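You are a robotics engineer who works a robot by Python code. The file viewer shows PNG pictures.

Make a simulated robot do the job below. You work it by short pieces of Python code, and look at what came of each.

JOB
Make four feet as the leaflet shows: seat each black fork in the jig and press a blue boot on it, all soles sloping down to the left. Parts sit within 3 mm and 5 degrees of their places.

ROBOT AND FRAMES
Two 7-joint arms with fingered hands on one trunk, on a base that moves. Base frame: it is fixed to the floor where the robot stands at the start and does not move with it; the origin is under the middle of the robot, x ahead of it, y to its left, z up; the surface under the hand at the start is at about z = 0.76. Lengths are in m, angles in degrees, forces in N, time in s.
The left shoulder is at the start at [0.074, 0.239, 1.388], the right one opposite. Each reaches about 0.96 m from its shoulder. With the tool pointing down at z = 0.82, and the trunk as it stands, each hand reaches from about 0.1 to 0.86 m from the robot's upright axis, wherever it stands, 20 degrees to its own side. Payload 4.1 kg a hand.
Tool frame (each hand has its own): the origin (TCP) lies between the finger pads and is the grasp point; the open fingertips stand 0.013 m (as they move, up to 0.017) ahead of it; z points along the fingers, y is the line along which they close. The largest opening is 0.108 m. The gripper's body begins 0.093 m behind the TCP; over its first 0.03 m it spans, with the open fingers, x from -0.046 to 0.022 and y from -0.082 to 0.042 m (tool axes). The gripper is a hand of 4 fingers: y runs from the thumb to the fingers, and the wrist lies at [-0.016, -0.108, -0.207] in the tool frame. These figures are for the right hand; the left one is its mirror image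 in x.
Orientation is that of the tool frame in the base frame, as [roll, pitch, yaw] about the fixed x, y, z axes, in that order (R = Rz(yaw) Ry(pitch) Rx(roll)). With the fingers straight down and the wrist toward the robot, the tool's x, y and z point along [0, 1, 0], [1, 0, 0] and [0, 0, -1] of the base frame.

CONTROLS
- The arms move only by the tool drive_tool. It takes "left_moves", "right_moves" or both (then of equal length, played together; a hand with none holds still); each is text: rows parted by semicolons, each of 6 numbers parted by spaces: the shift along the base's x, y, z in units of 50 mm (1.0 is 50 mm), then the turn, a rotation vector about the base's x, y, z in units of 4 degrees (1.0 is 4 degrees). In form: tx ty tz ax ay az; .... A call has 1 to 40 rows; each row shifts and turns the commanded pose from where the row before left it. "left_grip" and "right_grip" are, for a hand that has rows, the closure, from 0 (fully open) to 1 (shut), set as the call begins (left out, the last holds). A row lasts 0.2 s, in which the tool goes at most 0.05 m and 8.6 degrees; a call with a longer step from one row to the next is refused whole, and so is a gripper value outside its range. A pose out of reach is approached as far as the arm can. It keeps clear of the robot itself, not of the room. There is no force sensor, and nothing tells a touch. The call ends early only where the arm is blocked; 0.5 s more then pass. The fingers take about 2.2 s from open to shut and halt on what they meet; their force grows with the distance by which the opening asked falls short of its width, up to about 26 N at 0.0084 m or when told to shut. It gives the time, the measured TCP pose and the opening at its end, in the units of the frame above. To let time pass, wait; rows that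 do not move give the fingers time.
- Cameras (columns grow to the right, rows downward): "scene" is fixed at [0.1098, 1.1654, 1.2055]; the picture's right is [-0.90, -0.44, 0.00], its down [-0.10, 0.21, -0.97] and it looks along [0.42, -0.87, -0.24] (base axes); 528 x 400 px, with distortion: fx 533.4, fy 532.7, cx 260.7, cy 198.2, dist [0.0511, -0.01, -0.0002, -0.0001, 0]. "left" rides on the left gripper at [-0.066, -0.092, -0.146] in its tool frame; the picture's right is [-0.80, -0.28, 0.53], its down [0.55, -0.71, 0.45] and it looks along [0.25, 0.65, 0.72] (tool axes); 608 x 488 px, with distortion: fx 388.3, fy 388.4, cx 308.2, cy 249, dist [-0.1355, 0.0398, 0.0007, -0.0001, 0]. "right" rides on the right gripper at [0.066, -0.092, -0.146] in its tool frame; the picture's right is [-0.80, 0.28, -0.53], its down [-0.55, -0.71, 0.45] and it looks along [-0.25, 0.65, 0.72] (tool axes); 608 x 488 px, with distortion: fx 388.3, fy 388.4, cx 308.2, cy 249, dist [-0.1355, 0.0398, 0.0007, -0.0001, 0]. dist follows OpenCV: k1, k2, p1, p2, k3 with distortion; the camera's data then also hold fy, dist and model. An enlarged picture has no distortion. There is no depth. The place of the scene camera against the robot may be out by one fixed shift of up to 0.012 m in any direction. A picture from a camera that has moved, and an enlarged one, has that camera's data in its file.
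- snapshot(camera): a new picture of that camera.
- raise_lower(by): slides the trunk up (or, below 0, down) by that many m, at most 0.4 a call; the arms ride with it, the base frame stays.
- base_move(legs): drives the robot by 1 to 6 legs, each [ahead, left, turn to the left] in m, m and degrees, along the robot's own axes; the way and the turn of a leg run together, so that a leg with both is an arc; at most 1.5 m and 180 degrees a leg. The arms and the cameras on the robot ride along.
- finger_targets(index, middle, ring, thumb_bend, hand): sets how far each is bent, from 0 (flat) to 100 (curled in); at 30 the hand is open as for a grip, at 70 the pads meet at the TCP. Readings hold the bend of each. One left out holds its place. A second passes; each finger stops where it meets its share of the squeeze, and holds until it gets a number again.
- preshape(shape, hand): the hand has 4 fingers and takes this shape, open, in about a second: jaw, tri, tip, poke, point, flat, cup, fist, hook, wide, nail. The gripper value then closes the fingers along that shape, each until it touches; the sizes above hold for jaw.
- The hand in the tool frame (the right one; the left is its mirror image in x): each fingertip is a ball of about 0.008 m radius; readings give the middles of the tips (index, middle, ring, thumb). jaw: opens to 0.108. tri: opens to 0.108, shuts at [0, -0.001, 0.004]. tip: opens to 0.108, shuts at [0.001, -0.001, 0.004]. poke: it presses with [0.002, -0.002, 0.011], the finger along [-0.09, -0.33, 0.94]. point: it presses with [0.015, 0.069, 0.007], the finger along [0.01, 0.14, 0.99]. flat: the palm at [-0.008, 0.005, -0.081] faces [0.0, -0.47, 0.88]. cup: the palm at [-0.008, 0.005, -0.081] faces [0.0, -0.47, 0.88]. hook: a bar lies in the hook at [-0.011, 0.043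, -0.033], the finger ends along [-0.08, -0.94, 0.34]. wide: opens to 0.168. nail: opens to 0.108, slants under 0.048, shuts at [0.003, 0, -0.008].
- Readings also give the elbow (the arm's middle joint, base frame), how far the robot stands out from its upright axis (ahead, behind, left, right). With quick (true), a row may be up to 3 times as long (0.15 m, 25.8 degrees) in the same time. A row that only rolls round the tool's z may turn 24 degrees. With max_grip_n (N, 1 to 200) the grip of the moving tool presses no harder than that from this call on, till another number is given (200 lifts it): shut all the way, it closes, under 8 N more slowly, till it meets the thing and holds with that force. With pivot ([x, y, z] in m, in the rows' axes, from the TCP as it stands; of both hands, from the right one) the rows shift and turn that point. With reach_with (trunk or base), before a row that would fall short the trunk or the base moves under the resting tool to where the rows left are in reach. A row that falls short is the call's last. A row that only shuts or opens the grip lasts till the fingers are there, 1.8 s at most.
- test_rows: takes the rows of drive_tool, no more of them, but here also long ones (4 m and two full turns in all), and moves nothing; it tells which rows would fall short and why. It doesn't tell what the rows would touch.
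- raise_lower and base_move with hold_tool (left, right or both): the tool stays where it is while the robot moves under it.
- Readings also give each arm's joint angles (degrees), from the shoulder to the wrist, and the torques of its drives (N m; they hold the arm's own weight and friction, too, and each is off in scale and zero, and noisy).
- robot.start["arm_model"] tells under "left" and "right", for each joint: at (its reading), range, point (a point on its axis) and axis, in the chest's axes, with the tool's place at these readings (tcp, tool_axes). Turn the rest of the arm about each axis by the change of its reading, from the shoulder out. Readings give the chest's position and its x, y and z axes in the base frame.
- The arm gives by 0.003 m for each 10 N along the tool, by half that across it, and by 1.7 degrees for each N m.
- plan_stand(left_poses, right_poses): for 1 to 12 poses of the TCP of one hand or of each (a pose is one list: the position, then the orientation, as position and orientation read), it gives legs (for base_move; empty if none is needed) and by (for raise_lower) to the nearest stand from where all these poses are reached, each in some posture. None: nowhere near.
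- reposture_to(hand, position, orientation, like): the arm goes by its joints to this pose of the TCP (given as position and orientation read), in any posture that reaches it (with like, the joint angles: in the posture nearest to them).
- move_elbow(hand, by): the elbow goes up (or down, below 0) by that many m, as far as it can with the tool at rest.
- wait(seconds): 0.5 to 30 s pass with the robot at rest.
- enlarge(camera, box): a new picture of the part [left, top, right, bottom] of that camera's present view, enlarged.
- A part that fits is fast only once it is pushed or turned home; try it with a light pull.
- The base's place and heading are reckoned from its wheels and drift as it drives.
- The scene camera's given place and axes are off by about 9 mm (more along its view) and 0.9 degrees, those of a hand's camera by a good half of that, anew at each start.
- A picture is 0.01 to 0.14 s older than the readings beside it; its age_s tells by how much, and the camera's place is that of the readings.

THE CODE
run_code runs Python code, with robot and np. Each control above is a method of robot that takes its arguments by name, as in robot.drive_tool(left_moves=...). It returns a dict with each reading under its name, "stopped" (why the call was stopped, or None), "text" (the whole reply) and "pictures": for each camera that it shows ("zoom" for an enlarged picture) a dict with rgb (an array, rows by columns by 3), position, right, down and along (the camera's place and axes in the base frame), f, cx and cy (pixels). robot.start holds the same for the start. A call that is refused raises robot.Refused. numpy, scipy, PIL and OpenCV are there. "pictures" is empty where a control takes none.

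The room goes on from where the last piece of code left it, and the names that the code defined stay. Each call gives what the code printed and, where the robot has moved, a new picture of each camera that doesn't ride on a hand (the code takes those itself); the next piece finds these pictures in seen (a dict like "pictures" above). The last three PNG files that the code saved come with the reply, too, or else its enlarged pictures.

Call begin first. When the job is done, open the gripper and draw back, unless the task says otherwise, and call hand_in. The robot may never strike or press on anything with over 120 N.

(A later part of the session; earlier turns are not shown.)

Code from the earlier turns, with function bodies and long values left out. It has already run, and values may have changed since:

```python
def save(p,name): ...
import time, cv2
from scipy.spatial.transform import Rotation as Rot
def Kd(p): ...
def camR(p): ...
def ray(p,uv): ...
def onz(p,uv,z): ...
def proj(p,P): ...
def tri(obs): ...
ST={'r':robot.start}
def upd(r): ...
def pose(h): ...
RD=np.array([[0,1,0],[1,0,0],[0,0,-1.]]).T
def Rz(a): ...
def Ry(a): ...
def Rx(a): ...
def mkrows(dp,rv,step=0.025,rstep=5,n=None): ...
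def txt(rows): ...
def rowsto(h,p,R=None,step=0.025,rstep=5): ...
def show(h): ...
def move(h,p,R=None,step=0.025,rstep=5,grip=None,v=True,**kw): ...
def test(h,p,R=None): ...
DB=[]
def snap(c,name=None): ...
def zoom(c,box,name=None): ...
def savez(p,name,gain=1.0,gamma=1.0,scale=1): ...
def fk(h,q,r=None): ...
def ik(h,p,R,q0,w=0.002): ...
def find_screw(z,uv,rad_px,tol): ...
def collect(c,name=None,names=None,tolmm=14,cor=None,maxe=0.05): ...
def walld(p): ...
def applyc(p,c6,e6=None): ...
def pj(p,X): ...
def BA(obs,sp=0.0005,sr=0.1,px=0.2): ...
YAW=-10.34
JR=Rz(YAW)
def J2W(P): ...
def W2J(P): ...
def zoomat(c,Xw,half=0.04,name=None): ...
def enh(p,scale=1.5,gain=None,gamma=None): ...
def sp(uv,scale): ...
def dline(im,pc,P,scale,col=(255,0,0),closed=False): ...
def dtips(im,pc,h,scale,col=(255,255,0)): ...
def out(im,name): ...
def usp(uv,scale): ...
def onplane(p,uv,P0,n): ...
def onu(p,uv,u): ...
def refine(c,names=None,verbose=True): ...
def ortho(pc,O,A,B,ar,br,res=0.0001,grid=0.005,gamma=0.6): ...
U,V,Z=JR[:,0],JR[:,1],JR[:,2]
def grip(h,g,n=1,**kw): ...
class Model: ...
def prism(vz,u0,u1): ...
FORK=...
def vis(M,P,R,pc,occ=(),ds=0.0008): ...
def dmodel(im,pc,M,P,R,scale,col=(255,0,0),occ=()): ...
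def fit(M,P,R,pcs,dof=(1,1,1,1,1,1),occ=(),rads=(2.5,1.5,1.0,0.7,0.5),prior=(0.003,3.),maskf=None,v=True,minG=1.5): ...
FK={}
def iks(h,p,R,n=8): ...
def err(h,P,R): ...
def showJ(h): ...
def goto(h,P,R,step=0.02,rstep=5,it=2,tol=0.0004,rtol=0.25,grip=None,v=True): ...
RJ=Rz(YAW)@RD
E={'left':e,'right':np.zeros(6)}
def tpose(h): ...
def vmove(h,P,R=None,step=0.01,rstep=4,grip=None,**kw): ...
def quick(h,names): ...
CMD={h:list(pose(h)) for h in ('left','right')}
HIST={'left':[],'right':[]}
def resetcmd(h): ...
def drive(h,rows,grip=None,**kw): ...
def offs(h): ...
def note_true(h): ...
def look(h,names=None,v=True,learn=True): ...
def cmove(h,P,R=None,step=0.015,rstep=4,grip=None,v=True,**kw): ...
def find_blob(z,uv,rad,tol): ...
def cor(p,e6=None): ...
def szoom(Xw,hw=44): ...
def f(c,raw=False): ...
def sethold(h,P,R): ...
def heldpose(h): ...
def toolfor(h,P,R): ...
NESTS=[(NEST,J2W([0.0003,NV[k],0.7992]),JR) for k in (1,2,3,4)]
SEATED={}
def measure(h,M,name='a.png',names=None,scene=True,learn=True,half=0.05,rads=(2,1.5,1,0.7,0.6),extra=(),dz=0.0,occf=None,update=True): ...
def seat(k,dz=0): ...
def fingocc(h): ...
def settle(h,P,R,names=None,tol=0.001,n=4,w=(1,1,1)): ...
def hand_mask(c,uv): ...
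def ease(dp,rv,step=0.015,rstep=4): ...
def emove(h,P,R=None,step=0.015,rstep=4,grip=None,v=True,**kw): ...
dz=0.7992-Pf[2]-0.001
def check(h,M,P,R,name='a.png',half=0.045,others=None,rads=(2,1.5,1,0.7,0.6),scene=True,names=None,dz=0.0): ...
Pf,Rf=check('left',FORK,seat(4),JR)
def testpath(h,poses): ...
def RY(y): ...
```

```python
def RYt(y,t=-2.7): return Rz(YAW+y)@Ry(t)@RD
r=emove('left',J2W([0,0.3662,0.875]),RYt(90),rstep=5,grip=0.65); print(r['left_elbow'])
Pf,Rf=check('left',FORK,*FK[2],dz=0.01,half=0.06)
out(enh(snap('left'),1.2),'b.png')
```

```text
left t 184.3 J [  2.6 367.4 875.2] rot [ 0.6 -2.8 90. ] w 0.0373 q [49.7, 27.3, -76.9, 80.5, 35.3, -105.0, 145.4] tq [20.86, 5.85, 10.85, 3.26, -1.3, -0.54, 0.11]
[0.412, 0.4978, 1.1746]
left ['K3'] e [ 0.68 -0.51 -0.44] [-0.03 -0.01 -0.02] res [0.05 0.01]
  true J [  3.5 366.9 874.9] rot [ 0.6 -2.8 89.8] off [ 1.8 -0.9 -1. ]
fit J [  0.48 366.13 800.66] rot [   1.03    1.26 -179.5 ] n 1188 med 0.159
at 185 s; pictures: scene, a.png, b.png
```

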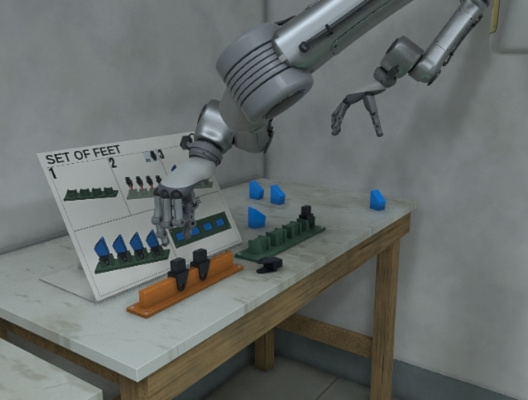

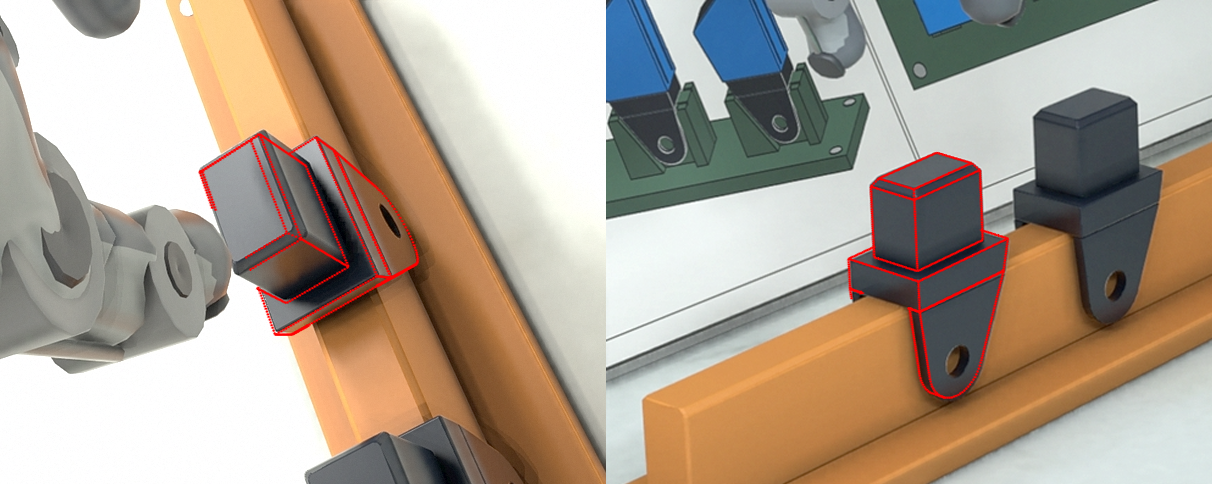

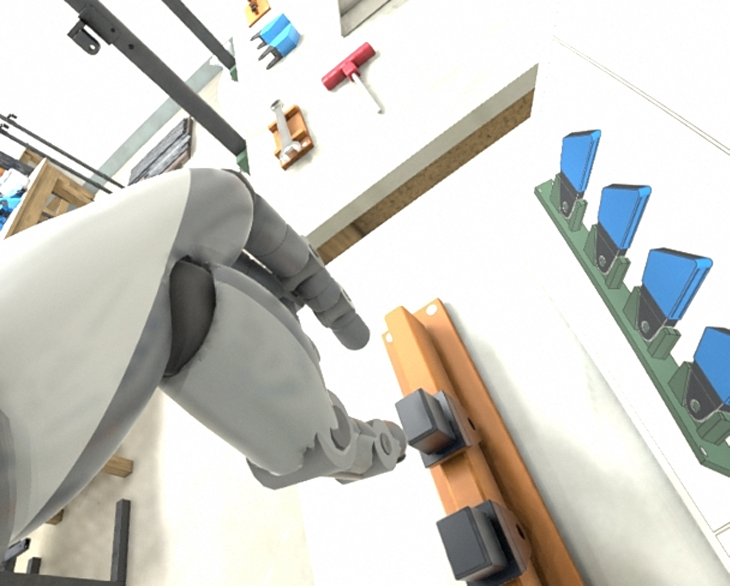

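```python
def settle(h,P,R,names=None,tol=0.001,n=4,w=(1,1,1)):
    for i in range(n):
        upd(robot.wait(seconds=0.5))
        look(h,names,v=False);p,Rt=tpose(h);d=(W2J(p)-W2J(P));a=np.degrees(np.linalg.norm(Rot.from_matrix(Rt@R.T).as_rotvec()))
        print('  err',np.round(d*1e3,1),round(a,2))
        if np.linalg.norm(d*w)<tol and a<0.8 or i==n-1: break
        r=cmove(h,P,R,v=False)
        if r['stopped']: break
    return d
Pg=J2W([0.0002,0.3662+0.0005,0.8235])
r=emove('left',Pg+[0,0,0.022],RYt(90),step=0.008); upd(robot.wait(seconds=0.5)); look('left')
r=emove('left',Pg,RYt(90),step=0.006)
settle('left',Pg,RYt(90),w=(1,0.6,0.6),n=5)
Pf,Rf=check('left',FORK,*FK[2],dz=0.012,half=0.05)
```

```text
left t 186.0 J [ -1.9 365.2 847.5] rot [-0.  -2.9 89.9] w 0.0373 q [48.7, 25.7, -79.2, 76.8, 34.3, -101.4, 146.5] tq [20.34, 6.04, 10.57, 3.43, -1.46, -0.44, 0.11]
left ['K3'] e [-0.15  0.33  0.32] [0.02 0.   0.01] res [-0.03 -0.01]
  true J [ -2.  365.4 848.1] rot [-0.1 -2.9 90. ] off [ 0.7 -1.3  0.3]
left t 188.1 J [ -0.8 366.2 822.9] rot [-0.1 -2.9 89.9] w 0.0373 q [47.7, 23.7, -80.1, 72.0, 33.2, -98.1, 146.0] tq [19.8, 4.98, 9.55, 2.98, -1.43, -0.48, 0.14]
  err [-0.8 -0.6 -0.7] 0.17
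left ['K3'] e [ 0.26 -0.16 -0.18] [-0.01 -0.   -0.01] res [0.02 0.  ]
  true J [ -0.5 366.  822.8] rot [-0.  -2.9 89.8] off [ 0.3 -1.6  0.1]
fit J [  0.56 366.11 800.03] rot [  -0.25   -0.55 -179.55] n 1035 med 0.155
at 189 s; pictures: scene, a.png
```

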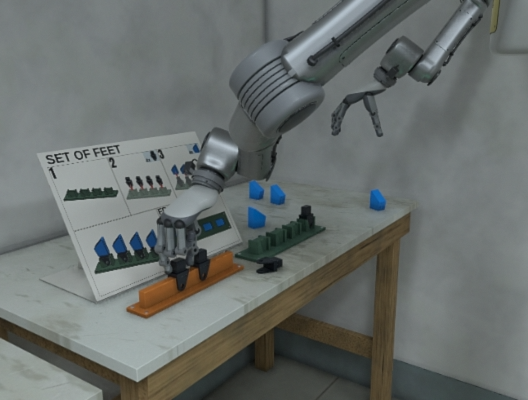

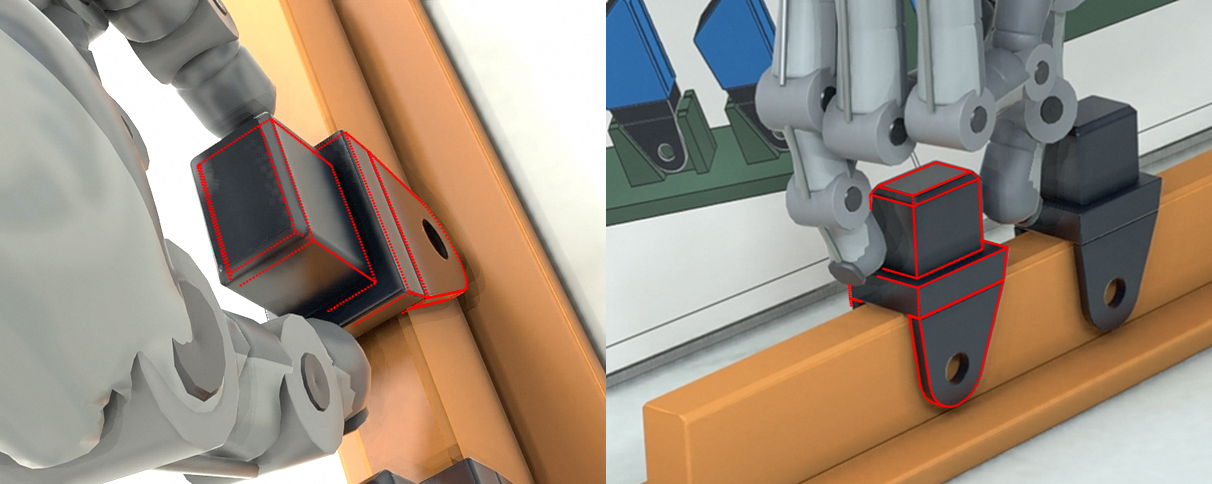

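```python
Pg=J2W([0.0009,0.3662+0.0003,0.8235])
r=cmove('left',Pg,RYt(90),v=False)
settle('left',Pg,RYt(90),w=(1,0.5,0.6),n=4)
r=grip('left',1.0,1,max_grip_n=10); r=grip('left',1.0,2)
sethold('left',*FK[2])
Pf,Rf=measure('left',FORK,'a.png',learn=False,dz=0.005)
r=drive('left',ease([0,0,0.034],[0,0,0],step=0.005)); showJ('left');upd(robot.wait(seconds=0.5))
Pf,Rf=measure('left',FORK,'b.png',dz=0.005,rads=(3,2,1.5,1,0.7,0.6))
r=upd(robot.wait(seconds=4)); print(r['left_width'],r['left_fingertips'])
Pf,Rf=measure('left',FORK,'c.png',learn=False,dz=0.005)
```

```text
err [ 0.6  1.6 -3.2] 0.11
  err [-1.5 -1.2 -1.1] 0.3
  err [ 0.6  1.8 -0.5] 0.2
  err [ 0.2  1.4 -0.5] 0.18
grip 1.0 w 0.0204 [63.0, 96.0, 98.0, 61.0] [[-0.0011, 0.0165, 0.0046], [0.0087, -0.0037, -0.0553], [0.0262, -0.0071, -0.0648], [0.0007, -0.0197, 0.0034]] None
grip 1.0 w 0.0193 [63.0, 100.0, 100.0, 61.0] [[-0.001, 0.0163, 0.0049], [0.0088, -0.0023, -0.0636], [0.0272, -0.0045, -0.071], [0.0007, -0.0197, 0.0034]] None
  in hand [ 1.23 -2.81 22.37]
left ['K3'] e [ 0.72 -0.27 -0.33] [-0.01 -0.   -0.02] res [ 0.04 -0.  ]
  true J [  1.3 367.9 823. ] rot [-0.  -2.9 90. ] off [ 0.4 -0.9 -1.2]
fit J [  1.03 364.74 800.29] rot [ -1.11  -0.58 178.57] n 901 med 0.119
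  in hand [ 0.23 -4.28 22.49]
left t 198.0 J [  1.5 366.7 859.4] rot [ 0.  -2.9 90. ] w 0.0193 q [49.4, 26.4, -78.6, 78.3, 34.9, -102.6, 146.3] tq [20.74, 5.77, 10.7, 3.17, -1.33, -0.42, 0.04]
left ['K3'] e [-1.35 -0.36 -0.26] [-0.02  0.02  0.01] res [-0.01  0.05]
  true J [  0.3 366.  859.1] rot [-0.1 -2.9 90. ] off [ 0.4 -1.  -0.8]
fit J [  1.71 364.95 835.12] rot [ -1.1   -0.37 179.59] n 1094 med 0.156
  in hand [-1.37 -2.24 23.94]
0.0193 [[-0.001, 0.0163, 0.0049], [0.0088, -0.0023, -0.0636], [0.0272, -0.0045, -0.071], [0.0007, -0.0197, 0.0034]]
left ['K3'] e [-1.37 -0.34 -0.25] [-0.02  0.02  0.01] res [-0.01  0.04]
  true J [  0.3 366.  859. ] rot [ 0.1 -2.9 89.9] off [ 0.4 -1.  -0.8]
fit J [  1.74 364.86 835.05] rot [ -1.1   -0.33 179.55] n 1091 med 0.168
  in hand [-1.49 -2.34 23.91]
at 203 s; pictures: scene, a.png, b.png, c.png
```

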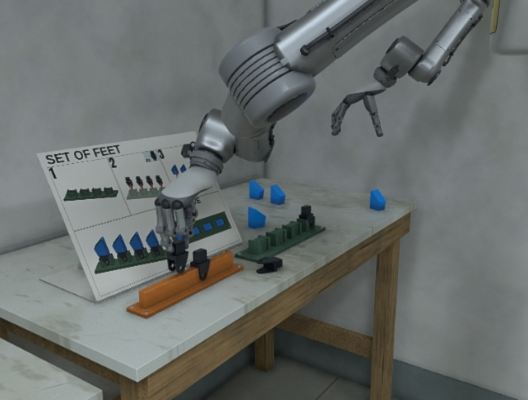

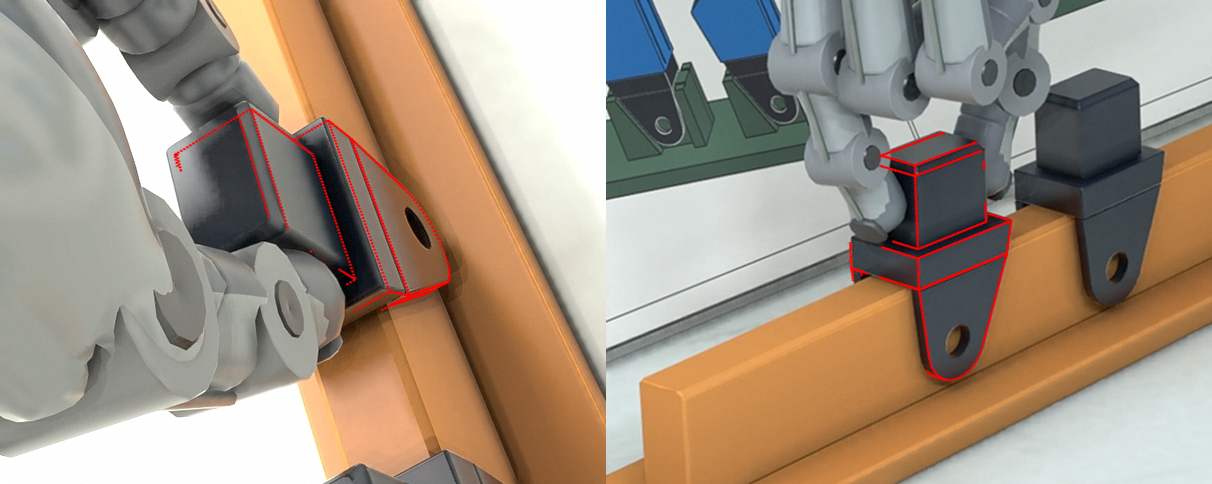

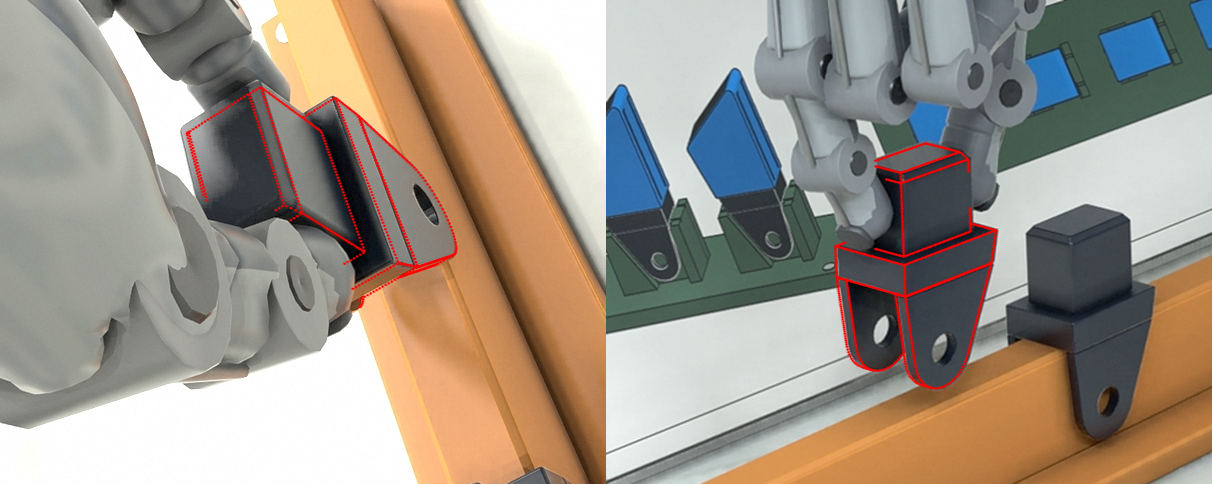

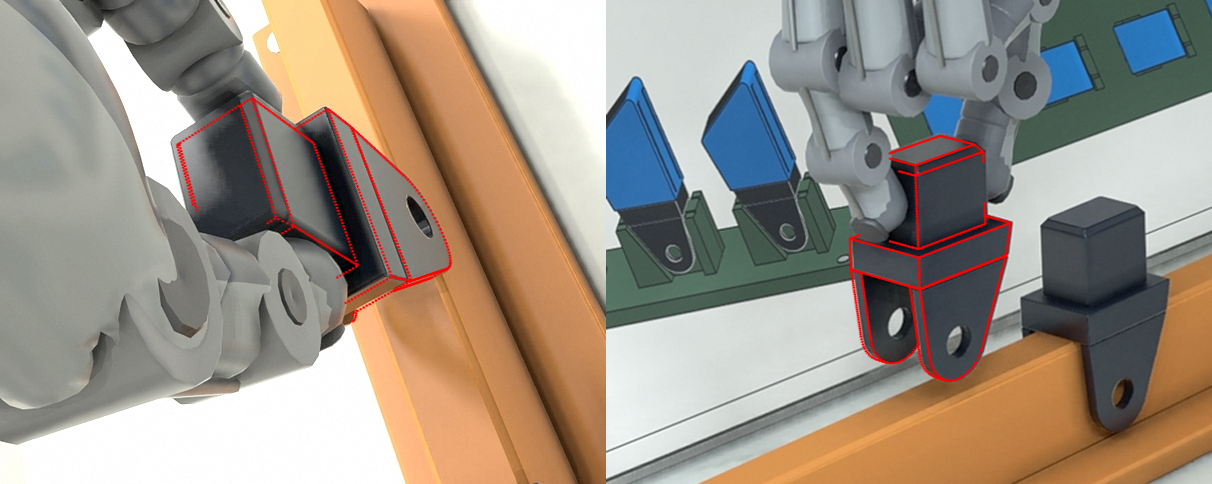

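```python
r=emove('left',*toolfor('left',J2W([0.003,0.366,0.872]),JR@Rz(180)),step=0.01)
r=emove('left',*toolfor('left',J2W([0.003,0.24,0.872]),JR@Rz(90)),step=0.015,rstep=5)
if r['left_width']>0.012 and not r['stopped']:
    r=emove('left',*toolfor('left',J2W([0.003,0.10,0.865]),JR),step=0.015,rstep=5)
if r['left_width']>0.012 and not r['stopped']:
    r=emove('left',*toolfor('left',seat(2,0.045),JR),step=0.012);upd(robot.wait(seconds=0.5))
    Pf,Rf=measure('left',FORK,rads=(3,2,1.5,1,0.7,0.6))
    out(enh(snap('left'),1.2),'b.png')
```

```text
left t 204.2 J [  0.9 366.7 896.9] rot [-0.1 -1.8 90.3] w 0.0193 q [50.7, 29.3, -76.1, 84.5, 37.0, -106.7, 146.8] tq [20.99, 5.8, 11.44, 3.31, -1.33, -0.41, 0.03]
left t 209.6 J [  3.9 242.6 896.7] rot [-0.7 -2.1  0.9] w 0.0198 q [58.3, 40.1, -99.5, 100.7, 11.0, -56.2, 101.0] tq [19.32, 7.97, 12.66, 3.13, -1.28, 0.0, 0.1]
left t 215.1 J [  4.5  99.9 889.1] rot [ -0.2  -2.6 -89.5] w 0.0212 q [80.6, 19.7, -129.8, 68.1, 13.4, 25.6, 60.7] tq [23.39, 7.86, 9.78, -1.11, 0.49, 0.3, 0.04]
left t 217.2 J [  2.   32.6 867.9] rot [ -0.2  -2.6 -89.5] w 0.0211 q [79.1, 10.7, -130.5, 61.1, 15.3, 24.5, 63.6] tq [23.03, 6.81, 9.32, -1.26, 0.49, 0.3, 0.02]
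left ['J3'] e [ 0.41 -0.33  0.37] [-0.03 -0.    0.03] res [-0.05 -0.01]
  true J [  2.6  32.4 868.4] rot [ -0.2  -2.6 -89.4] off [ 1.1 -0.9 -0.6]
fit J [  2.64  32.63 845.45] rot [-0.14 -0.23 -0.5 ] n 998 med 0.176
  in hand [ 0.14 -1.28 22.89]
at 218 s; pictures: scene, a.png, b.png
```

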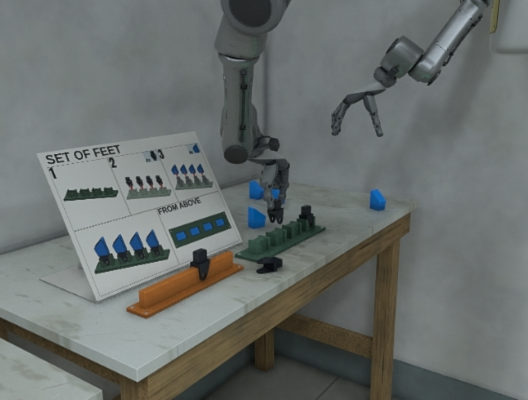

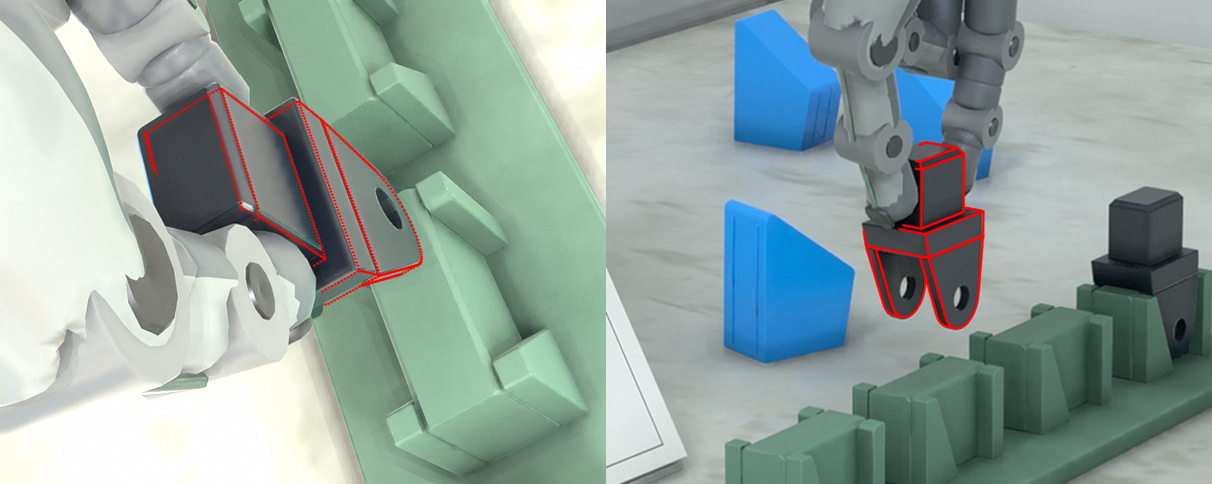

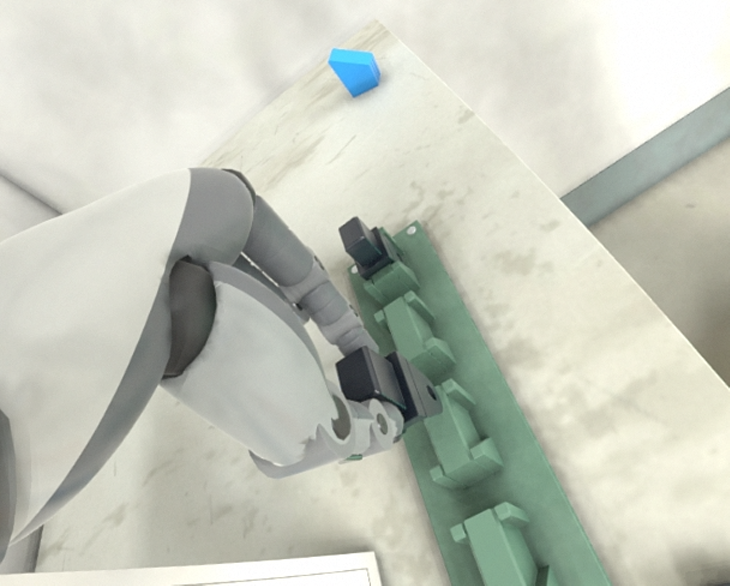

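```python
r=testpath('left',[toolfor('left',seat(3,0.045),JR),toolfor('left',seat(3,-0.005),JR)])
print(ik('left',*toolfor('left',seat(3,-0.003),JR),ST['r']['left_joint angles'],w=0.0003))
```

```text
2 every row is in reach
left fingertips at the last pose, as now bent (base frame): [[0.585, -0.05, 0.813], [0.599, -0.031, 0.88], [0.618, -0.03, 0.887], [0.593, -0.016, 0.813]]
(array([ 59.,  -4., -94.,  23., -44.,  43.,  88.]), 0.0)
at 218 s; pictures: scene
```

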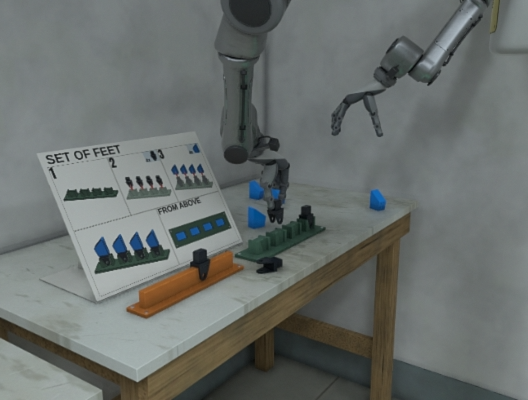

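```python
def meas(h,M,name='a.png',**kw):
    upd(robot.wait(seconds=0.5)); return measure(h,M,name,**kw)
r=emove('left',*toolfor('left',seat(3,0.042),JR),step=0.012)
Pf,Rf=meas('left',FORK)
r=cmove('left',*toolfor('left',seat(3,0.034),JR),step=0.004)
Pf,Rf=meas('left',FORK)
r=cmove('left',*toolfor('left',seat(3,0.032),JR),step=0.004)
Pf,Rf=meas('left',FORK)
```

```text
left t 219.8 J [ -0.1 -36.  863.7] rot [ -0.4  -2.5 -89. ] w 0.0197 q [79.4, 1.8, -132.4, 53.9, 17.6, 24.5, 68.2] tq [22.27, 5.93, 8.85, -1.82, 0.52, 0.25, 0.03]
left ['J3'] e [-0.4   0.81 -0.59] [ 0.03  0.   -0.02] res [0.05 0.02]
  true J [ -0.7 -35.4 863.1] rot [ -0.4  -2.5 -89. ] off [ 0.6 -0.2 -1.2]
fit J [  0.18 -35.39 841.07] rot [ 0.49 -0.49  0.71] n 1013 med 0.192
  in hand [ 1.06 -0.9  22.01]
left t 221.6 J [  0.5 -35.3 856.7] rot [ -0.9  -2.8 -89.4] w 0.0202 q [77.4, 0.9, -132.1, 49.9, 15.1, 27.2, 69.7] tq [22.84, 5.46, 8.03, -2.06, 0.7, 0.32, 0.05]
left ['J3'] e [-0.29 -0.17  0.15] [-0.01  0.01 -0.01] res [ 0.   -0.02]
  true J [  0.3 -35.4 857. ] rot [ -0.8  -2.8 -89.4] off [ 0.9 -0.2 -0.5]
fit J [  0.65 -35.15 833.33] rot [-0.21  0.07  0.13] n 1018 med 0.185
  in hand [ 0.67 -1.44 23.57]
left t 223.0 J [  0.6 -36.6 855.7] rot [ -0.9  -2.8 -89.4] w 0.0203 q [76.4, 1.1, -130.5, 48.5, 11.0, 27.8, 72.1] tq [22.1, 4.45, 8.17, -1.98, 0.8, 0.31, 0.0]
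left ['J3'] e [-0.13 -0.28  0.25] [-0.02  0.01 -0.  ] res [-0.01 -0.03]
  true J [  0.6 -36.9 855.9] rot [ -0.9  -2.8 -89.4] off [ 1.1 -0.4 -0.3]
fit J [  0.96 -36.29 831.98] rot [-0.37 -0.07 -0.11] n 1013 med 0.193
  in hand [ 0.79 -1.83 23.81]
at 224 s; pictures: scene, a.png
```

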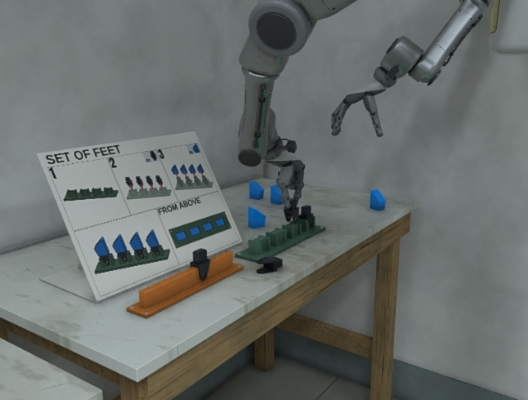

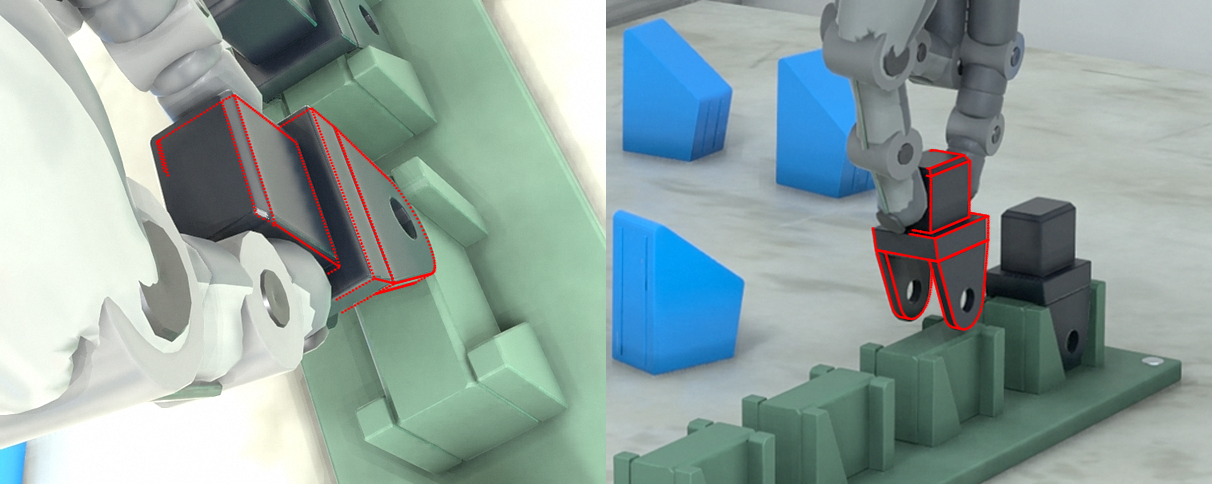

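```python
r=cmove('left',*toolfor('left',seat(3,0.031)-0.0003*U,JR),step=0.004,v=False)
r=cmove('left',*toolfor('left',seat(3,0.022)-0.0003*U,JR),step=0.002)
Pf,Rf=meas('left',FORK,learn=False)
```

```text
left t 226.1 J [ -0.7 -36.8 843.7] rot [ -1.2  -2.4 -89.5] w 0.0207 q [74.4, 0.1, -129.9, 45.0, 7.6, 29.4, 74.4] tq [21.9, 4.57, 8.08, -1.82, 0.8, 0.24, 0.06]
left ['J3'] e [-0.4   0.58 -0.52] [ 0.02  0.   -0.02] res [0.04 0.01]
  true J [ -1.2 -36.3 843.2] rot [ -1.2  -2.4 -89.5] off [ 1.1 -0.4 -0.3]
fit J [ -0.15 -36.01 821.69] rot [ 0.05 -0.32 -0.41] n 975 med 0.162
  in hand [ 1.46 -1.14 21.43]
at 227 s; pictures: scene, a.png
```

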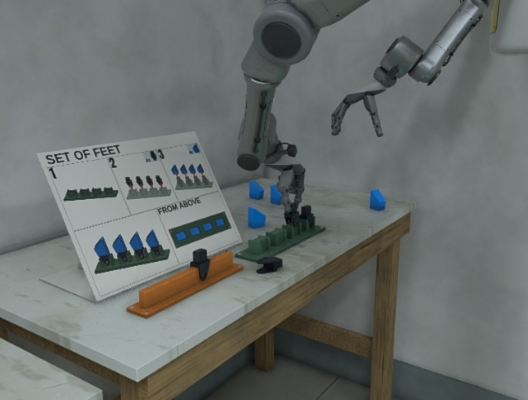

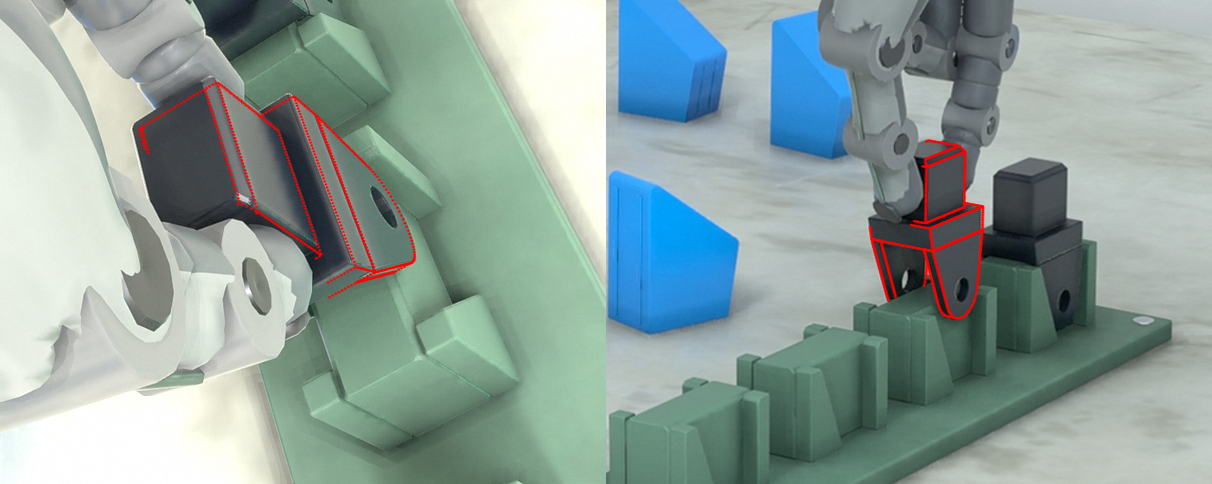

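```python
r=drive('left',mkrows(JR@np.array([0.0002,0.0,-0.012]),[0,0,0],step=0.003))
Pf,Rf=meas('left',FORK,'a.png',learn=False)
dz=0.7992-Pf[2]-0.001;print(dz)
r=drive('left',mkrows(JR@np.array([0,0,dz]),[0,0,0],step=0.0025));showJ('left')
Pf,Rf=meas('left',FORK,'b.png',learn=False)
```

```text
left ['J3'] e [ 0.75 -0.35  0.35] [-0.02 -0.    0.02] res [-0.04 -0.  ]
  true J [  0.9 -36.5 833.5] rot [ -1.2  -2.4 -89.5] off [ 1.1 -0.4 -0.2]
fit J [  3.   -39.72 808.45] rot [ 0.28 -1.06 -1.64] n 783 med 0.171
  in hand [ 2.63  2.14 25.07]
-0.010251026577790423
left t 230.0 J [ -0.3 -36.5 823.3] rot [ -1.2  -2.4 -89.5] w 0.0202 q [68.0, -2.1, -123.8, 34.4, -4.9, 34.5, 79.2] tq [20.8, 2.15, 6.49, -1.78, 0.93, 0.13, -0.04]
left ['J3'] e [-0.4   0.08 -0.09] [ 0.    0.   -0.01] res [ 0.02 -0.01]
  true J [ -0.7 -36.6 823.2] rot [ -1.2  -2.4 -89.5] off [ 1.1 -0.4 -0.2]
fit J [  0.4  -36.13 800.08] rot [ 0.08  0.17 -0.23] n 812 med 0.128
  in hand [ 1.59 -1.42 23.06]
at 231 s; pictures: scene, a.png, b.png
```

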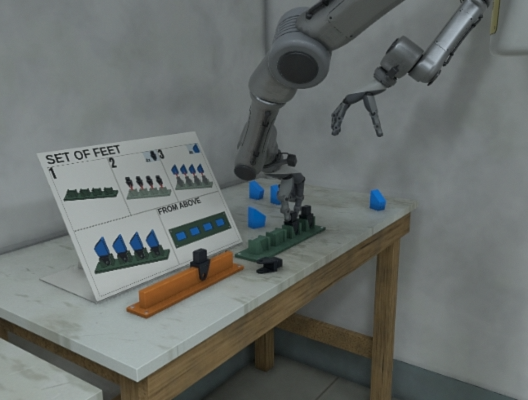

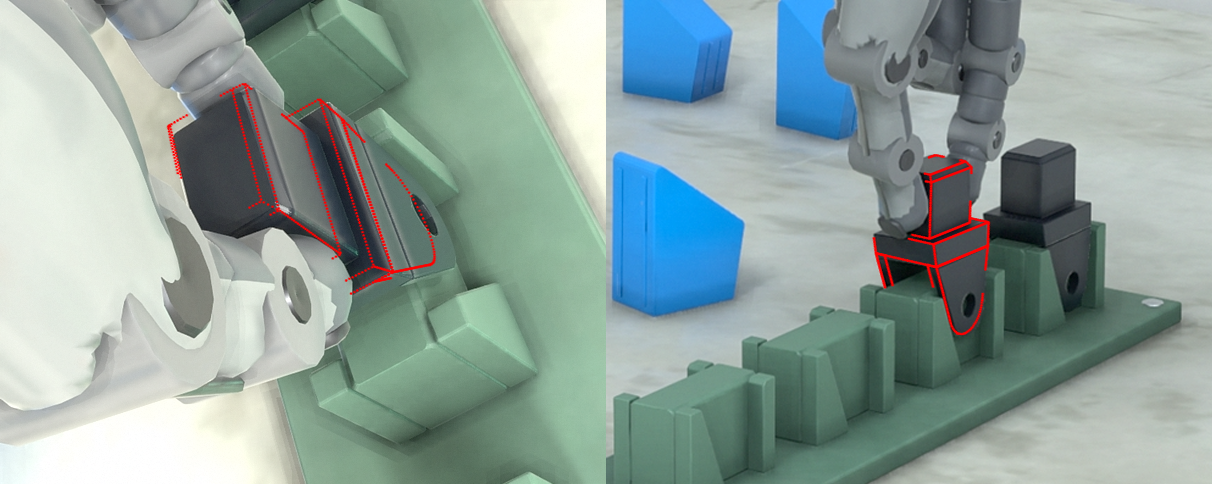

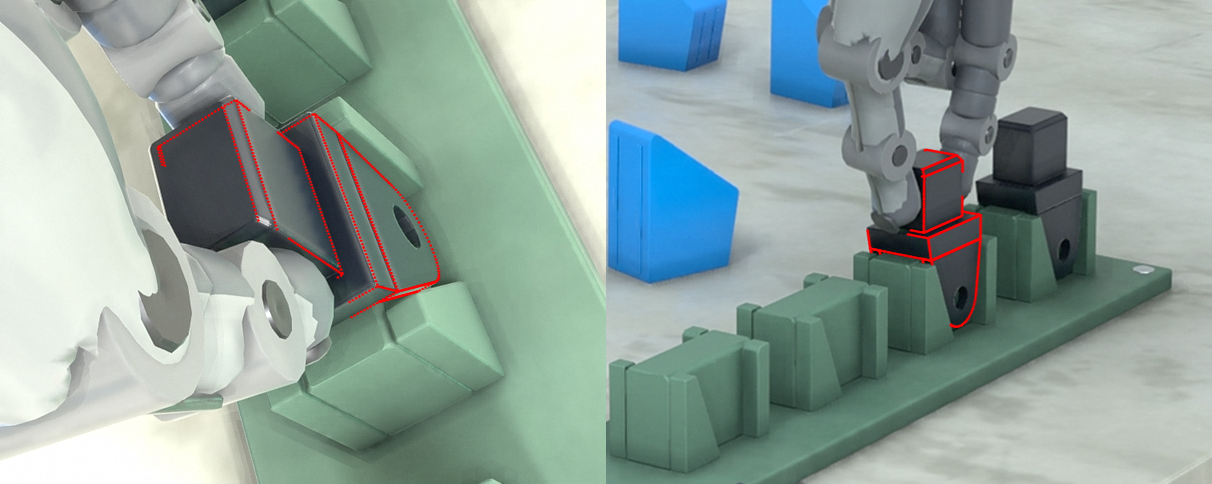

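```python
fulls=[p for p in DB if p['cam']=='left' and 'dist' in p][-16:]
ref=np.asarray(fulls[-1]['rgb']).astype(np.float32).mean(2)
for p in fulls[::2]:
    g=np.asarray(p['rgb']).astype(np.float32).mean(2);o=[]
    for (x0,y0,x1,y1) in ((125,205,190,325),(262,335,300,385)):
        m=cv2.matchTemplate(g[y0-8:y1+8,x0-8:x1+8],ref[y0:y1,x0:x1],cv2.TM_CCOEFF_NORMED);m=cv2.resize(m,None,fx=8,fy=8,interpolation=cv2.INTER_CUBIC);l=cv2.minMaxLoc(m)
        o.append(np.round((np.array(l[3])+0.5)/8-8.5,1))
    print(p['id'],o)
r=grip('left',0.65,3)
r=drive('left',ease([0,0,0.04],[0,0,0],step=0.008))
r=emove('left',J2W([-0.01,0.04,0.885]),RY(-45),rstep=5)
Pf,Rf=check('left',FORK,seat(3),JR); SEATED['F3']=(FORK,Pf,Rf)
```

```text
450 [array([0.3, 0.3]), array([-0.2, -0.3])]
456 [array([ 0.1, -0.1]), array([-0.1, -0.3])]
460 [array([ 0.2, -0.1]), array([-0.1, -0.6])]
466 [array([0.2, 0.1]), array([ 0.1, -1.1])]
472 [array([0.2, 0.1]), array([-0.1, -0.9])]
478 [array([0.1, 0.1]), array([-0.1, -0.1])]
484 [array([0.1, 0.1]), array([-0.1, -0.4])]
490 [array([ 0.1, -0.1]), array([0.1, 0.1])]
grip 0.65 w 0.0362 [55.0, 93.0, 95.0, 56.0] [[-0.0004, 0.0272, 0.0042], [0.0102, -0.0041, -0.0504], [0.0265, -0.0073, -0.0601], [0.002, -0.0265, 0.0026]] None
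left t 236.8 J [ -8.8  41.4 885.3] rot [  0.1  -0.3 -44.9] w 0.0362 q [84.0, 15.0, -130.9, 82.7, -3.9, -18.6, 119.7] tq [22.31, 6.22, 9.49, -0.12, -0.01, -0.29, 0.09]
left ['J3'] e [-0.05 -0.11  0.08] [-0.01  0.   -0.  ] res [ 0.   -0.01]
  true J [ -8.7  41.1 885.5] rot [  0.1  -0.3 -44.9] off [2.2 0.3 0. ]
fit J [  0.33 -36.35 799.97] rot [ 0.34 -0.37 -0.26] n 1110 med 0.147
at 237 s; pictures: scene, a.png
```

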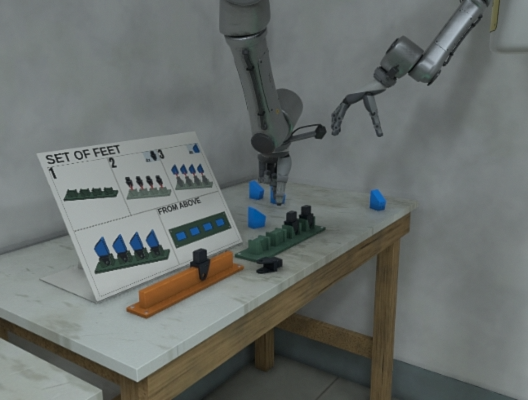

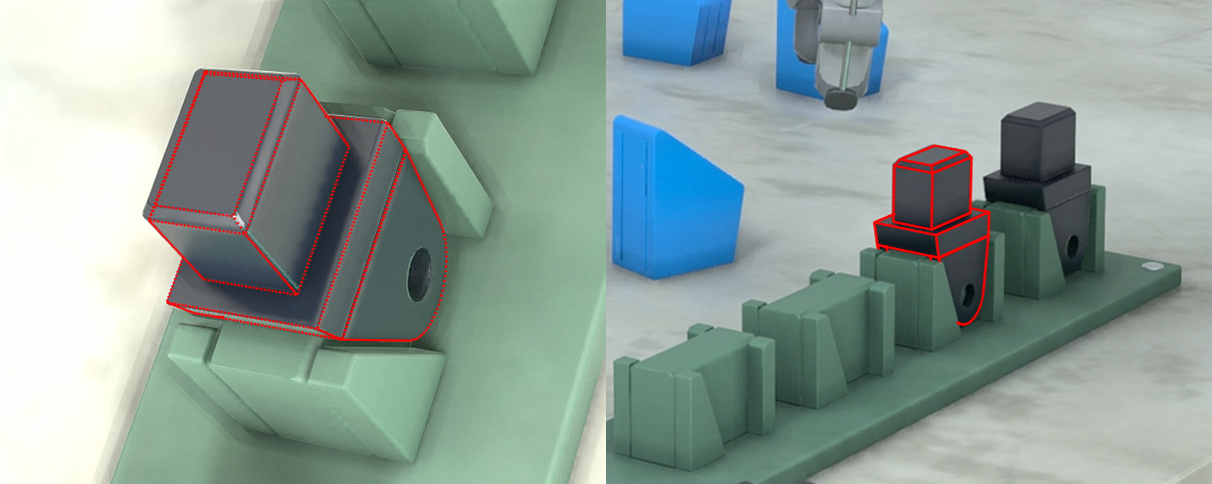

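```python
MOUNT={}
for h in ('left','right'):
    fl=[p for p in DB if p['cam']==h and 'dist' in p]
    _,idx=np.unique(np.array([p['tp'] for p in fl]),axis=0,return_index=True);fl=[fl[i] for i in idx]
    t=np.array([p['tR'].T@(p['position']-p['tp']) for p in fl]);Rs=Rot.from_matrix(np.array([p['tR'].T@camR(p) for p in fl]))
    Rm=Rs.mean();print(h,len(fl),t.mean(0),t.std(0)*1e3,np.degrees((Rs*Rm.inv()).as_rotvec().std(0)))
    MOUNT[h]=(t.mean(0),Rm.as_matrix())
mir=np.diag([-1,1,1.]);tm=(MOUNT['left'][0]*3+mir@MOUNT['right'][0])/4
def camtool(p):
    t,Rm=MOUNT[p['cam']];Rt=camR(p)@Rm.T;U_,_,Vt=np.linalg.svd(Rt);Rt=U_@Vt;return p['position']-Rt@t,Rt
for p in [p for p in DB if p['cam']=='left' and 'dist' in p and 205<p['id']<300][::1]:
    print(p['id'],np.round(W2J(p['tp'])*1e3,1),np.round(W2J(camtool(p)[0])*1e3,1))
```

```text
left 74 [-0.0657 -0.0919 -0.1469] [0.7788 0.8512 0.9015] [0.082  0.0729 0.083 ]
right 10 [ 0.0655 -0.0925 -0.1467] [0.8392 0.8653 0.4646] [0.0714 0.0746 0.0836]
210 [  3.9 241.1 825. ] [  3.7 240.8 825.9]
215 [  2.5 241.8 826.1] [  1.9 240.8 825.4]
220 [  1.2 240.4 827. ] [  0.2 241.6 826.4]
225 [  2.1 241.5 827.8] [  1.4 241.1 829.1]
230 [  1.2 242.1 827.8] [  1.  241.7 827.6]
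235 [  0.9 241.4 825.9] [  0.9 242.  826.2]
240 [  0.9 241.4 825.9] [  0.9 242.  826.2]
241 [  0.8 241.3 826. ] [  0.9 241.9 826.2]
246 [  0.8 241.3 826. ] [  0.9 241.9 826.2]
249 [  3.2 240.6 871.5] [  2.9 240.9 870.8]
254 [  3.2 240.6 871.5] [  2.9 240.9 870.8]
271 [  3.2 240.6 871.5] [  2.9 240.9 870.8]
275 [  -0.2 -106.4  872.4] [   1.  -106.5  872. ]
278 [   1.2 -104.5  858.8] [   0.2 -105.8  861.4]
281 [   1.2 -104.5  858.8] [   0.2 -105.8  861.5]
284 [-135.6  227.5  888.6] [-136.   226.8  889.1]
289 [-135.6  227.5  888.6] [-136.   226.8  889.1]
290 [-135.6  227.5  888.6] [-136.   226.8  889.1]
293 [-50.7 424.4 901.4] [-51.5 424.5 899.6]
295 [ -0.4 424.9 858. ] [ -0.5 425.5 858.4]
297 [ -0.3 426.8 824.1] [  0.7 425.9 825.2]
298 [ -0.  427.1 824.3] [  1.  426.2 825.4]
299 [  2.4 427.4 825.2] [  1.  426.7 824.2]
at 237 s; pictures: none, as the robot has not moved
```

```python
TP={}
_refine=refine
def refine(c,names=None,verbose=True):
    n0=len(DB);e=_refine(c,names,verbose);p=DB[n0];pt,Rt=camtool(p);Er=Rot.from_rotvec(e[3:]).as_matrix()
    TP[c]=(p['tp']+Er@(pt-p['tp'])+e[:3],Er@Rt,ST['r']['t']);return e
def tpose(h):
    if h in TP and np.linalg.norm(TP[h][0]-pose(h)[0])<0.005: return TP[h][0],TP[h][1]
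    return pose(h)
HIST['left'].clear();look('left')
r=emove('left',J2W([0,0.20,0.89]),RY(0),step=0.03,rstep=6)
r=emove('left',J2W([0,0.3046,0.872]),RYt(90),step=0.03,rstep=6,grip=0.62)
Pf,Rf=check('left',FORK,*FK[3],dz=0.01,half=0.06)
```

```text
left ['J3'] e [-0.06 -0.11  0.07] [-0.01  0.   -0.  ] res [ 0.   -0.01]
  true J [ -9.3  41.2 885.7] rot [  0.1  -0.1 -44.8] off [1.9 0.7 0.4]
left t 240.0 J [ -0.8 200.8 889.7] rot [ 0.1  0.  -0.1] w 0.0362 q [79.3, 30.0, -126.5, 99.5, 14.8, -50.2, 127.3] tq [21.6, 7.27, 9.74, 1.15, -0.81, -0.24, 0.0]
left t 244.6 J [ -0.4 305.6 873.9] rot [-0.  -3.4 89.5] w 0.0386 q [70.2, 22.6, -106.8, 82.6, 62.1, -91.6, 165.4] tq [22.38, 5.81, 10.21, 0.79, -1.02, -0.55, 0.03]
left ['K3'] e [ 0.24 -0.11 -0.13] [-0.01 -0.01 -0.01] res [ 0.02 -0.  ]
  true J [  0.6 303.6 872. ] rot [ 0.1 -3.3 89.6] off [ 1.7 -0.6  0.3]
fit J [  0.67 304.1  800.69] rot [   1.15    1.34 -179.51] n 1246 med 0.167
at 245 s; pictures: scene, a.png
```

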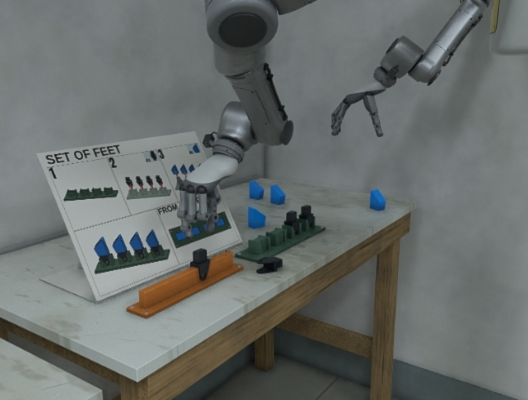

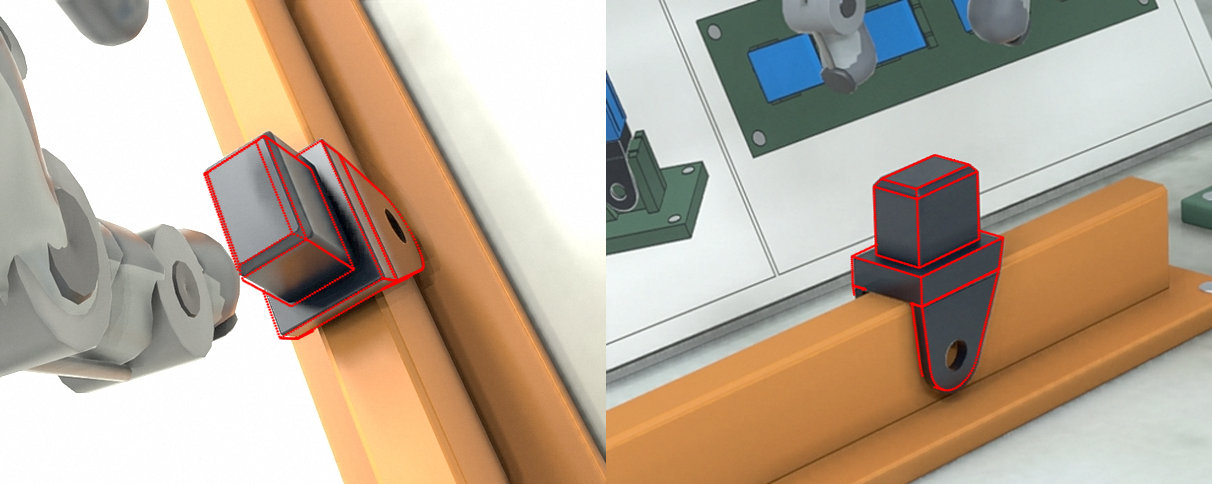

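```python
Pg=J2W([0.0004,0.3046+0.0008,0.8235])
r=emove('left',Pg,RYt(90),step=0.007)
d=settle('left',Pg,RYt(90),w=(1,0.6,0.6),n=4)
if np.linalg.norm(d)<0.002 and not r['stopped']:
    r=grip('left',1.0,1,max_grip_n=10); r=grip('left',1.0,2)
    sethold('left',*FK[3])
    r=drive('left',ease([0,0,0.034],[0,0,0],step=0.005)); showJ('left')
    Pf,Rf=meas('left',FORK,'b.png',dz=0.005,rads=(3,2,1.5,1,0.7,0.6))
    r=upd(robot.wait(seconds=3)); print(r['left_width'],r['left_fingertips'])
    Pf,Rf=measure('left',FORK,'c.png',learn=False,dz=0.005)
```

```text
left t 247.3 J [ -0.8 306.4 823.8] rot [ 0.2 -2.9 89.9] w 0.0386 q [65.6, 18.7, -107.9, 73.7, 59.7, -87.6, 163.2] tq [21.4, 5.27, 9.05, 0.6, -1.03, -0.57, 0.1]
  err [-1.  -0.1 -0.6] 0.19
  err [-0.8  0.6 -1.8] 0.27
  err [-0.5  0.3 -0.1] 0.21
grip 1.0 w 0.0233 [63.0, 96.0, 98.0, 61.0] [[-0.0008, 0.0161, 0.0042], [0.0096, -0.0035, -0.0568], [0.0266, -0.0073, -0.0653], [0.001, -0.0187, 0.0029]] None
grip 1.0 w 0.0229 [63.0, 100.0, 100.0, 62.0] [[-0.0008, 0.0161, 0.0042], [0.0089, -0.0023, -0.0632], [0.0277, -0.0038, -0.0701], [0.001, -0.0187, 0.0029]] None
  in hand [-0.22 -2.1  22.86]
left t 255.1 J [  0.4 305.9 858.7] rot [ 0.1 -2.7 90.2] w 0.0232 q [68.8, 21.9, -106.6, 80.3, 61.5, -90.4, 164.9] tq [22.15, 5.6, 10.07, 0.53, -1.0, -0.63, 0.06]
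left ['K3'] e [-0.39  0.13  0.15] [0.01 0.01 0.02] res [-0.03  0.  ]
  true J [  0.8 304.6 858. ] rot [ 0.1 -2.7 90.2] off [ 0.9 -0.4 -0.6]
fit J [  1.79 304.31 835.11] rot [  -1.03   -0.51 -179.66] n 1076 med 0.166
  in hand [-1.04 -1.39 22.86]
0.0232 [[-0.0008, 0.0161, 0.0042], [0.0094, -0.0025, -0.0634], [0.0277, -0.0038, -0.0701], [0.001, -0.0187, 0.0029]]
left ['K3'] e [-0.43  0.11  0.13] [0.01 0.01 0.02] res [-0.03  0.01]
  true J [  0.7 304.6 858. ] rot [ 0.1 -2.7 90.2] off [ 0.9 -0.4 -0.6]
fit J [  1.77 304.07 835.31] rot [  -0.32   -0.45 -179.69] n 1075 med 0.164
  in hand [-1.07 -1.58 22.63]
at 259 s; pictures: scene, b.png, c.png
```

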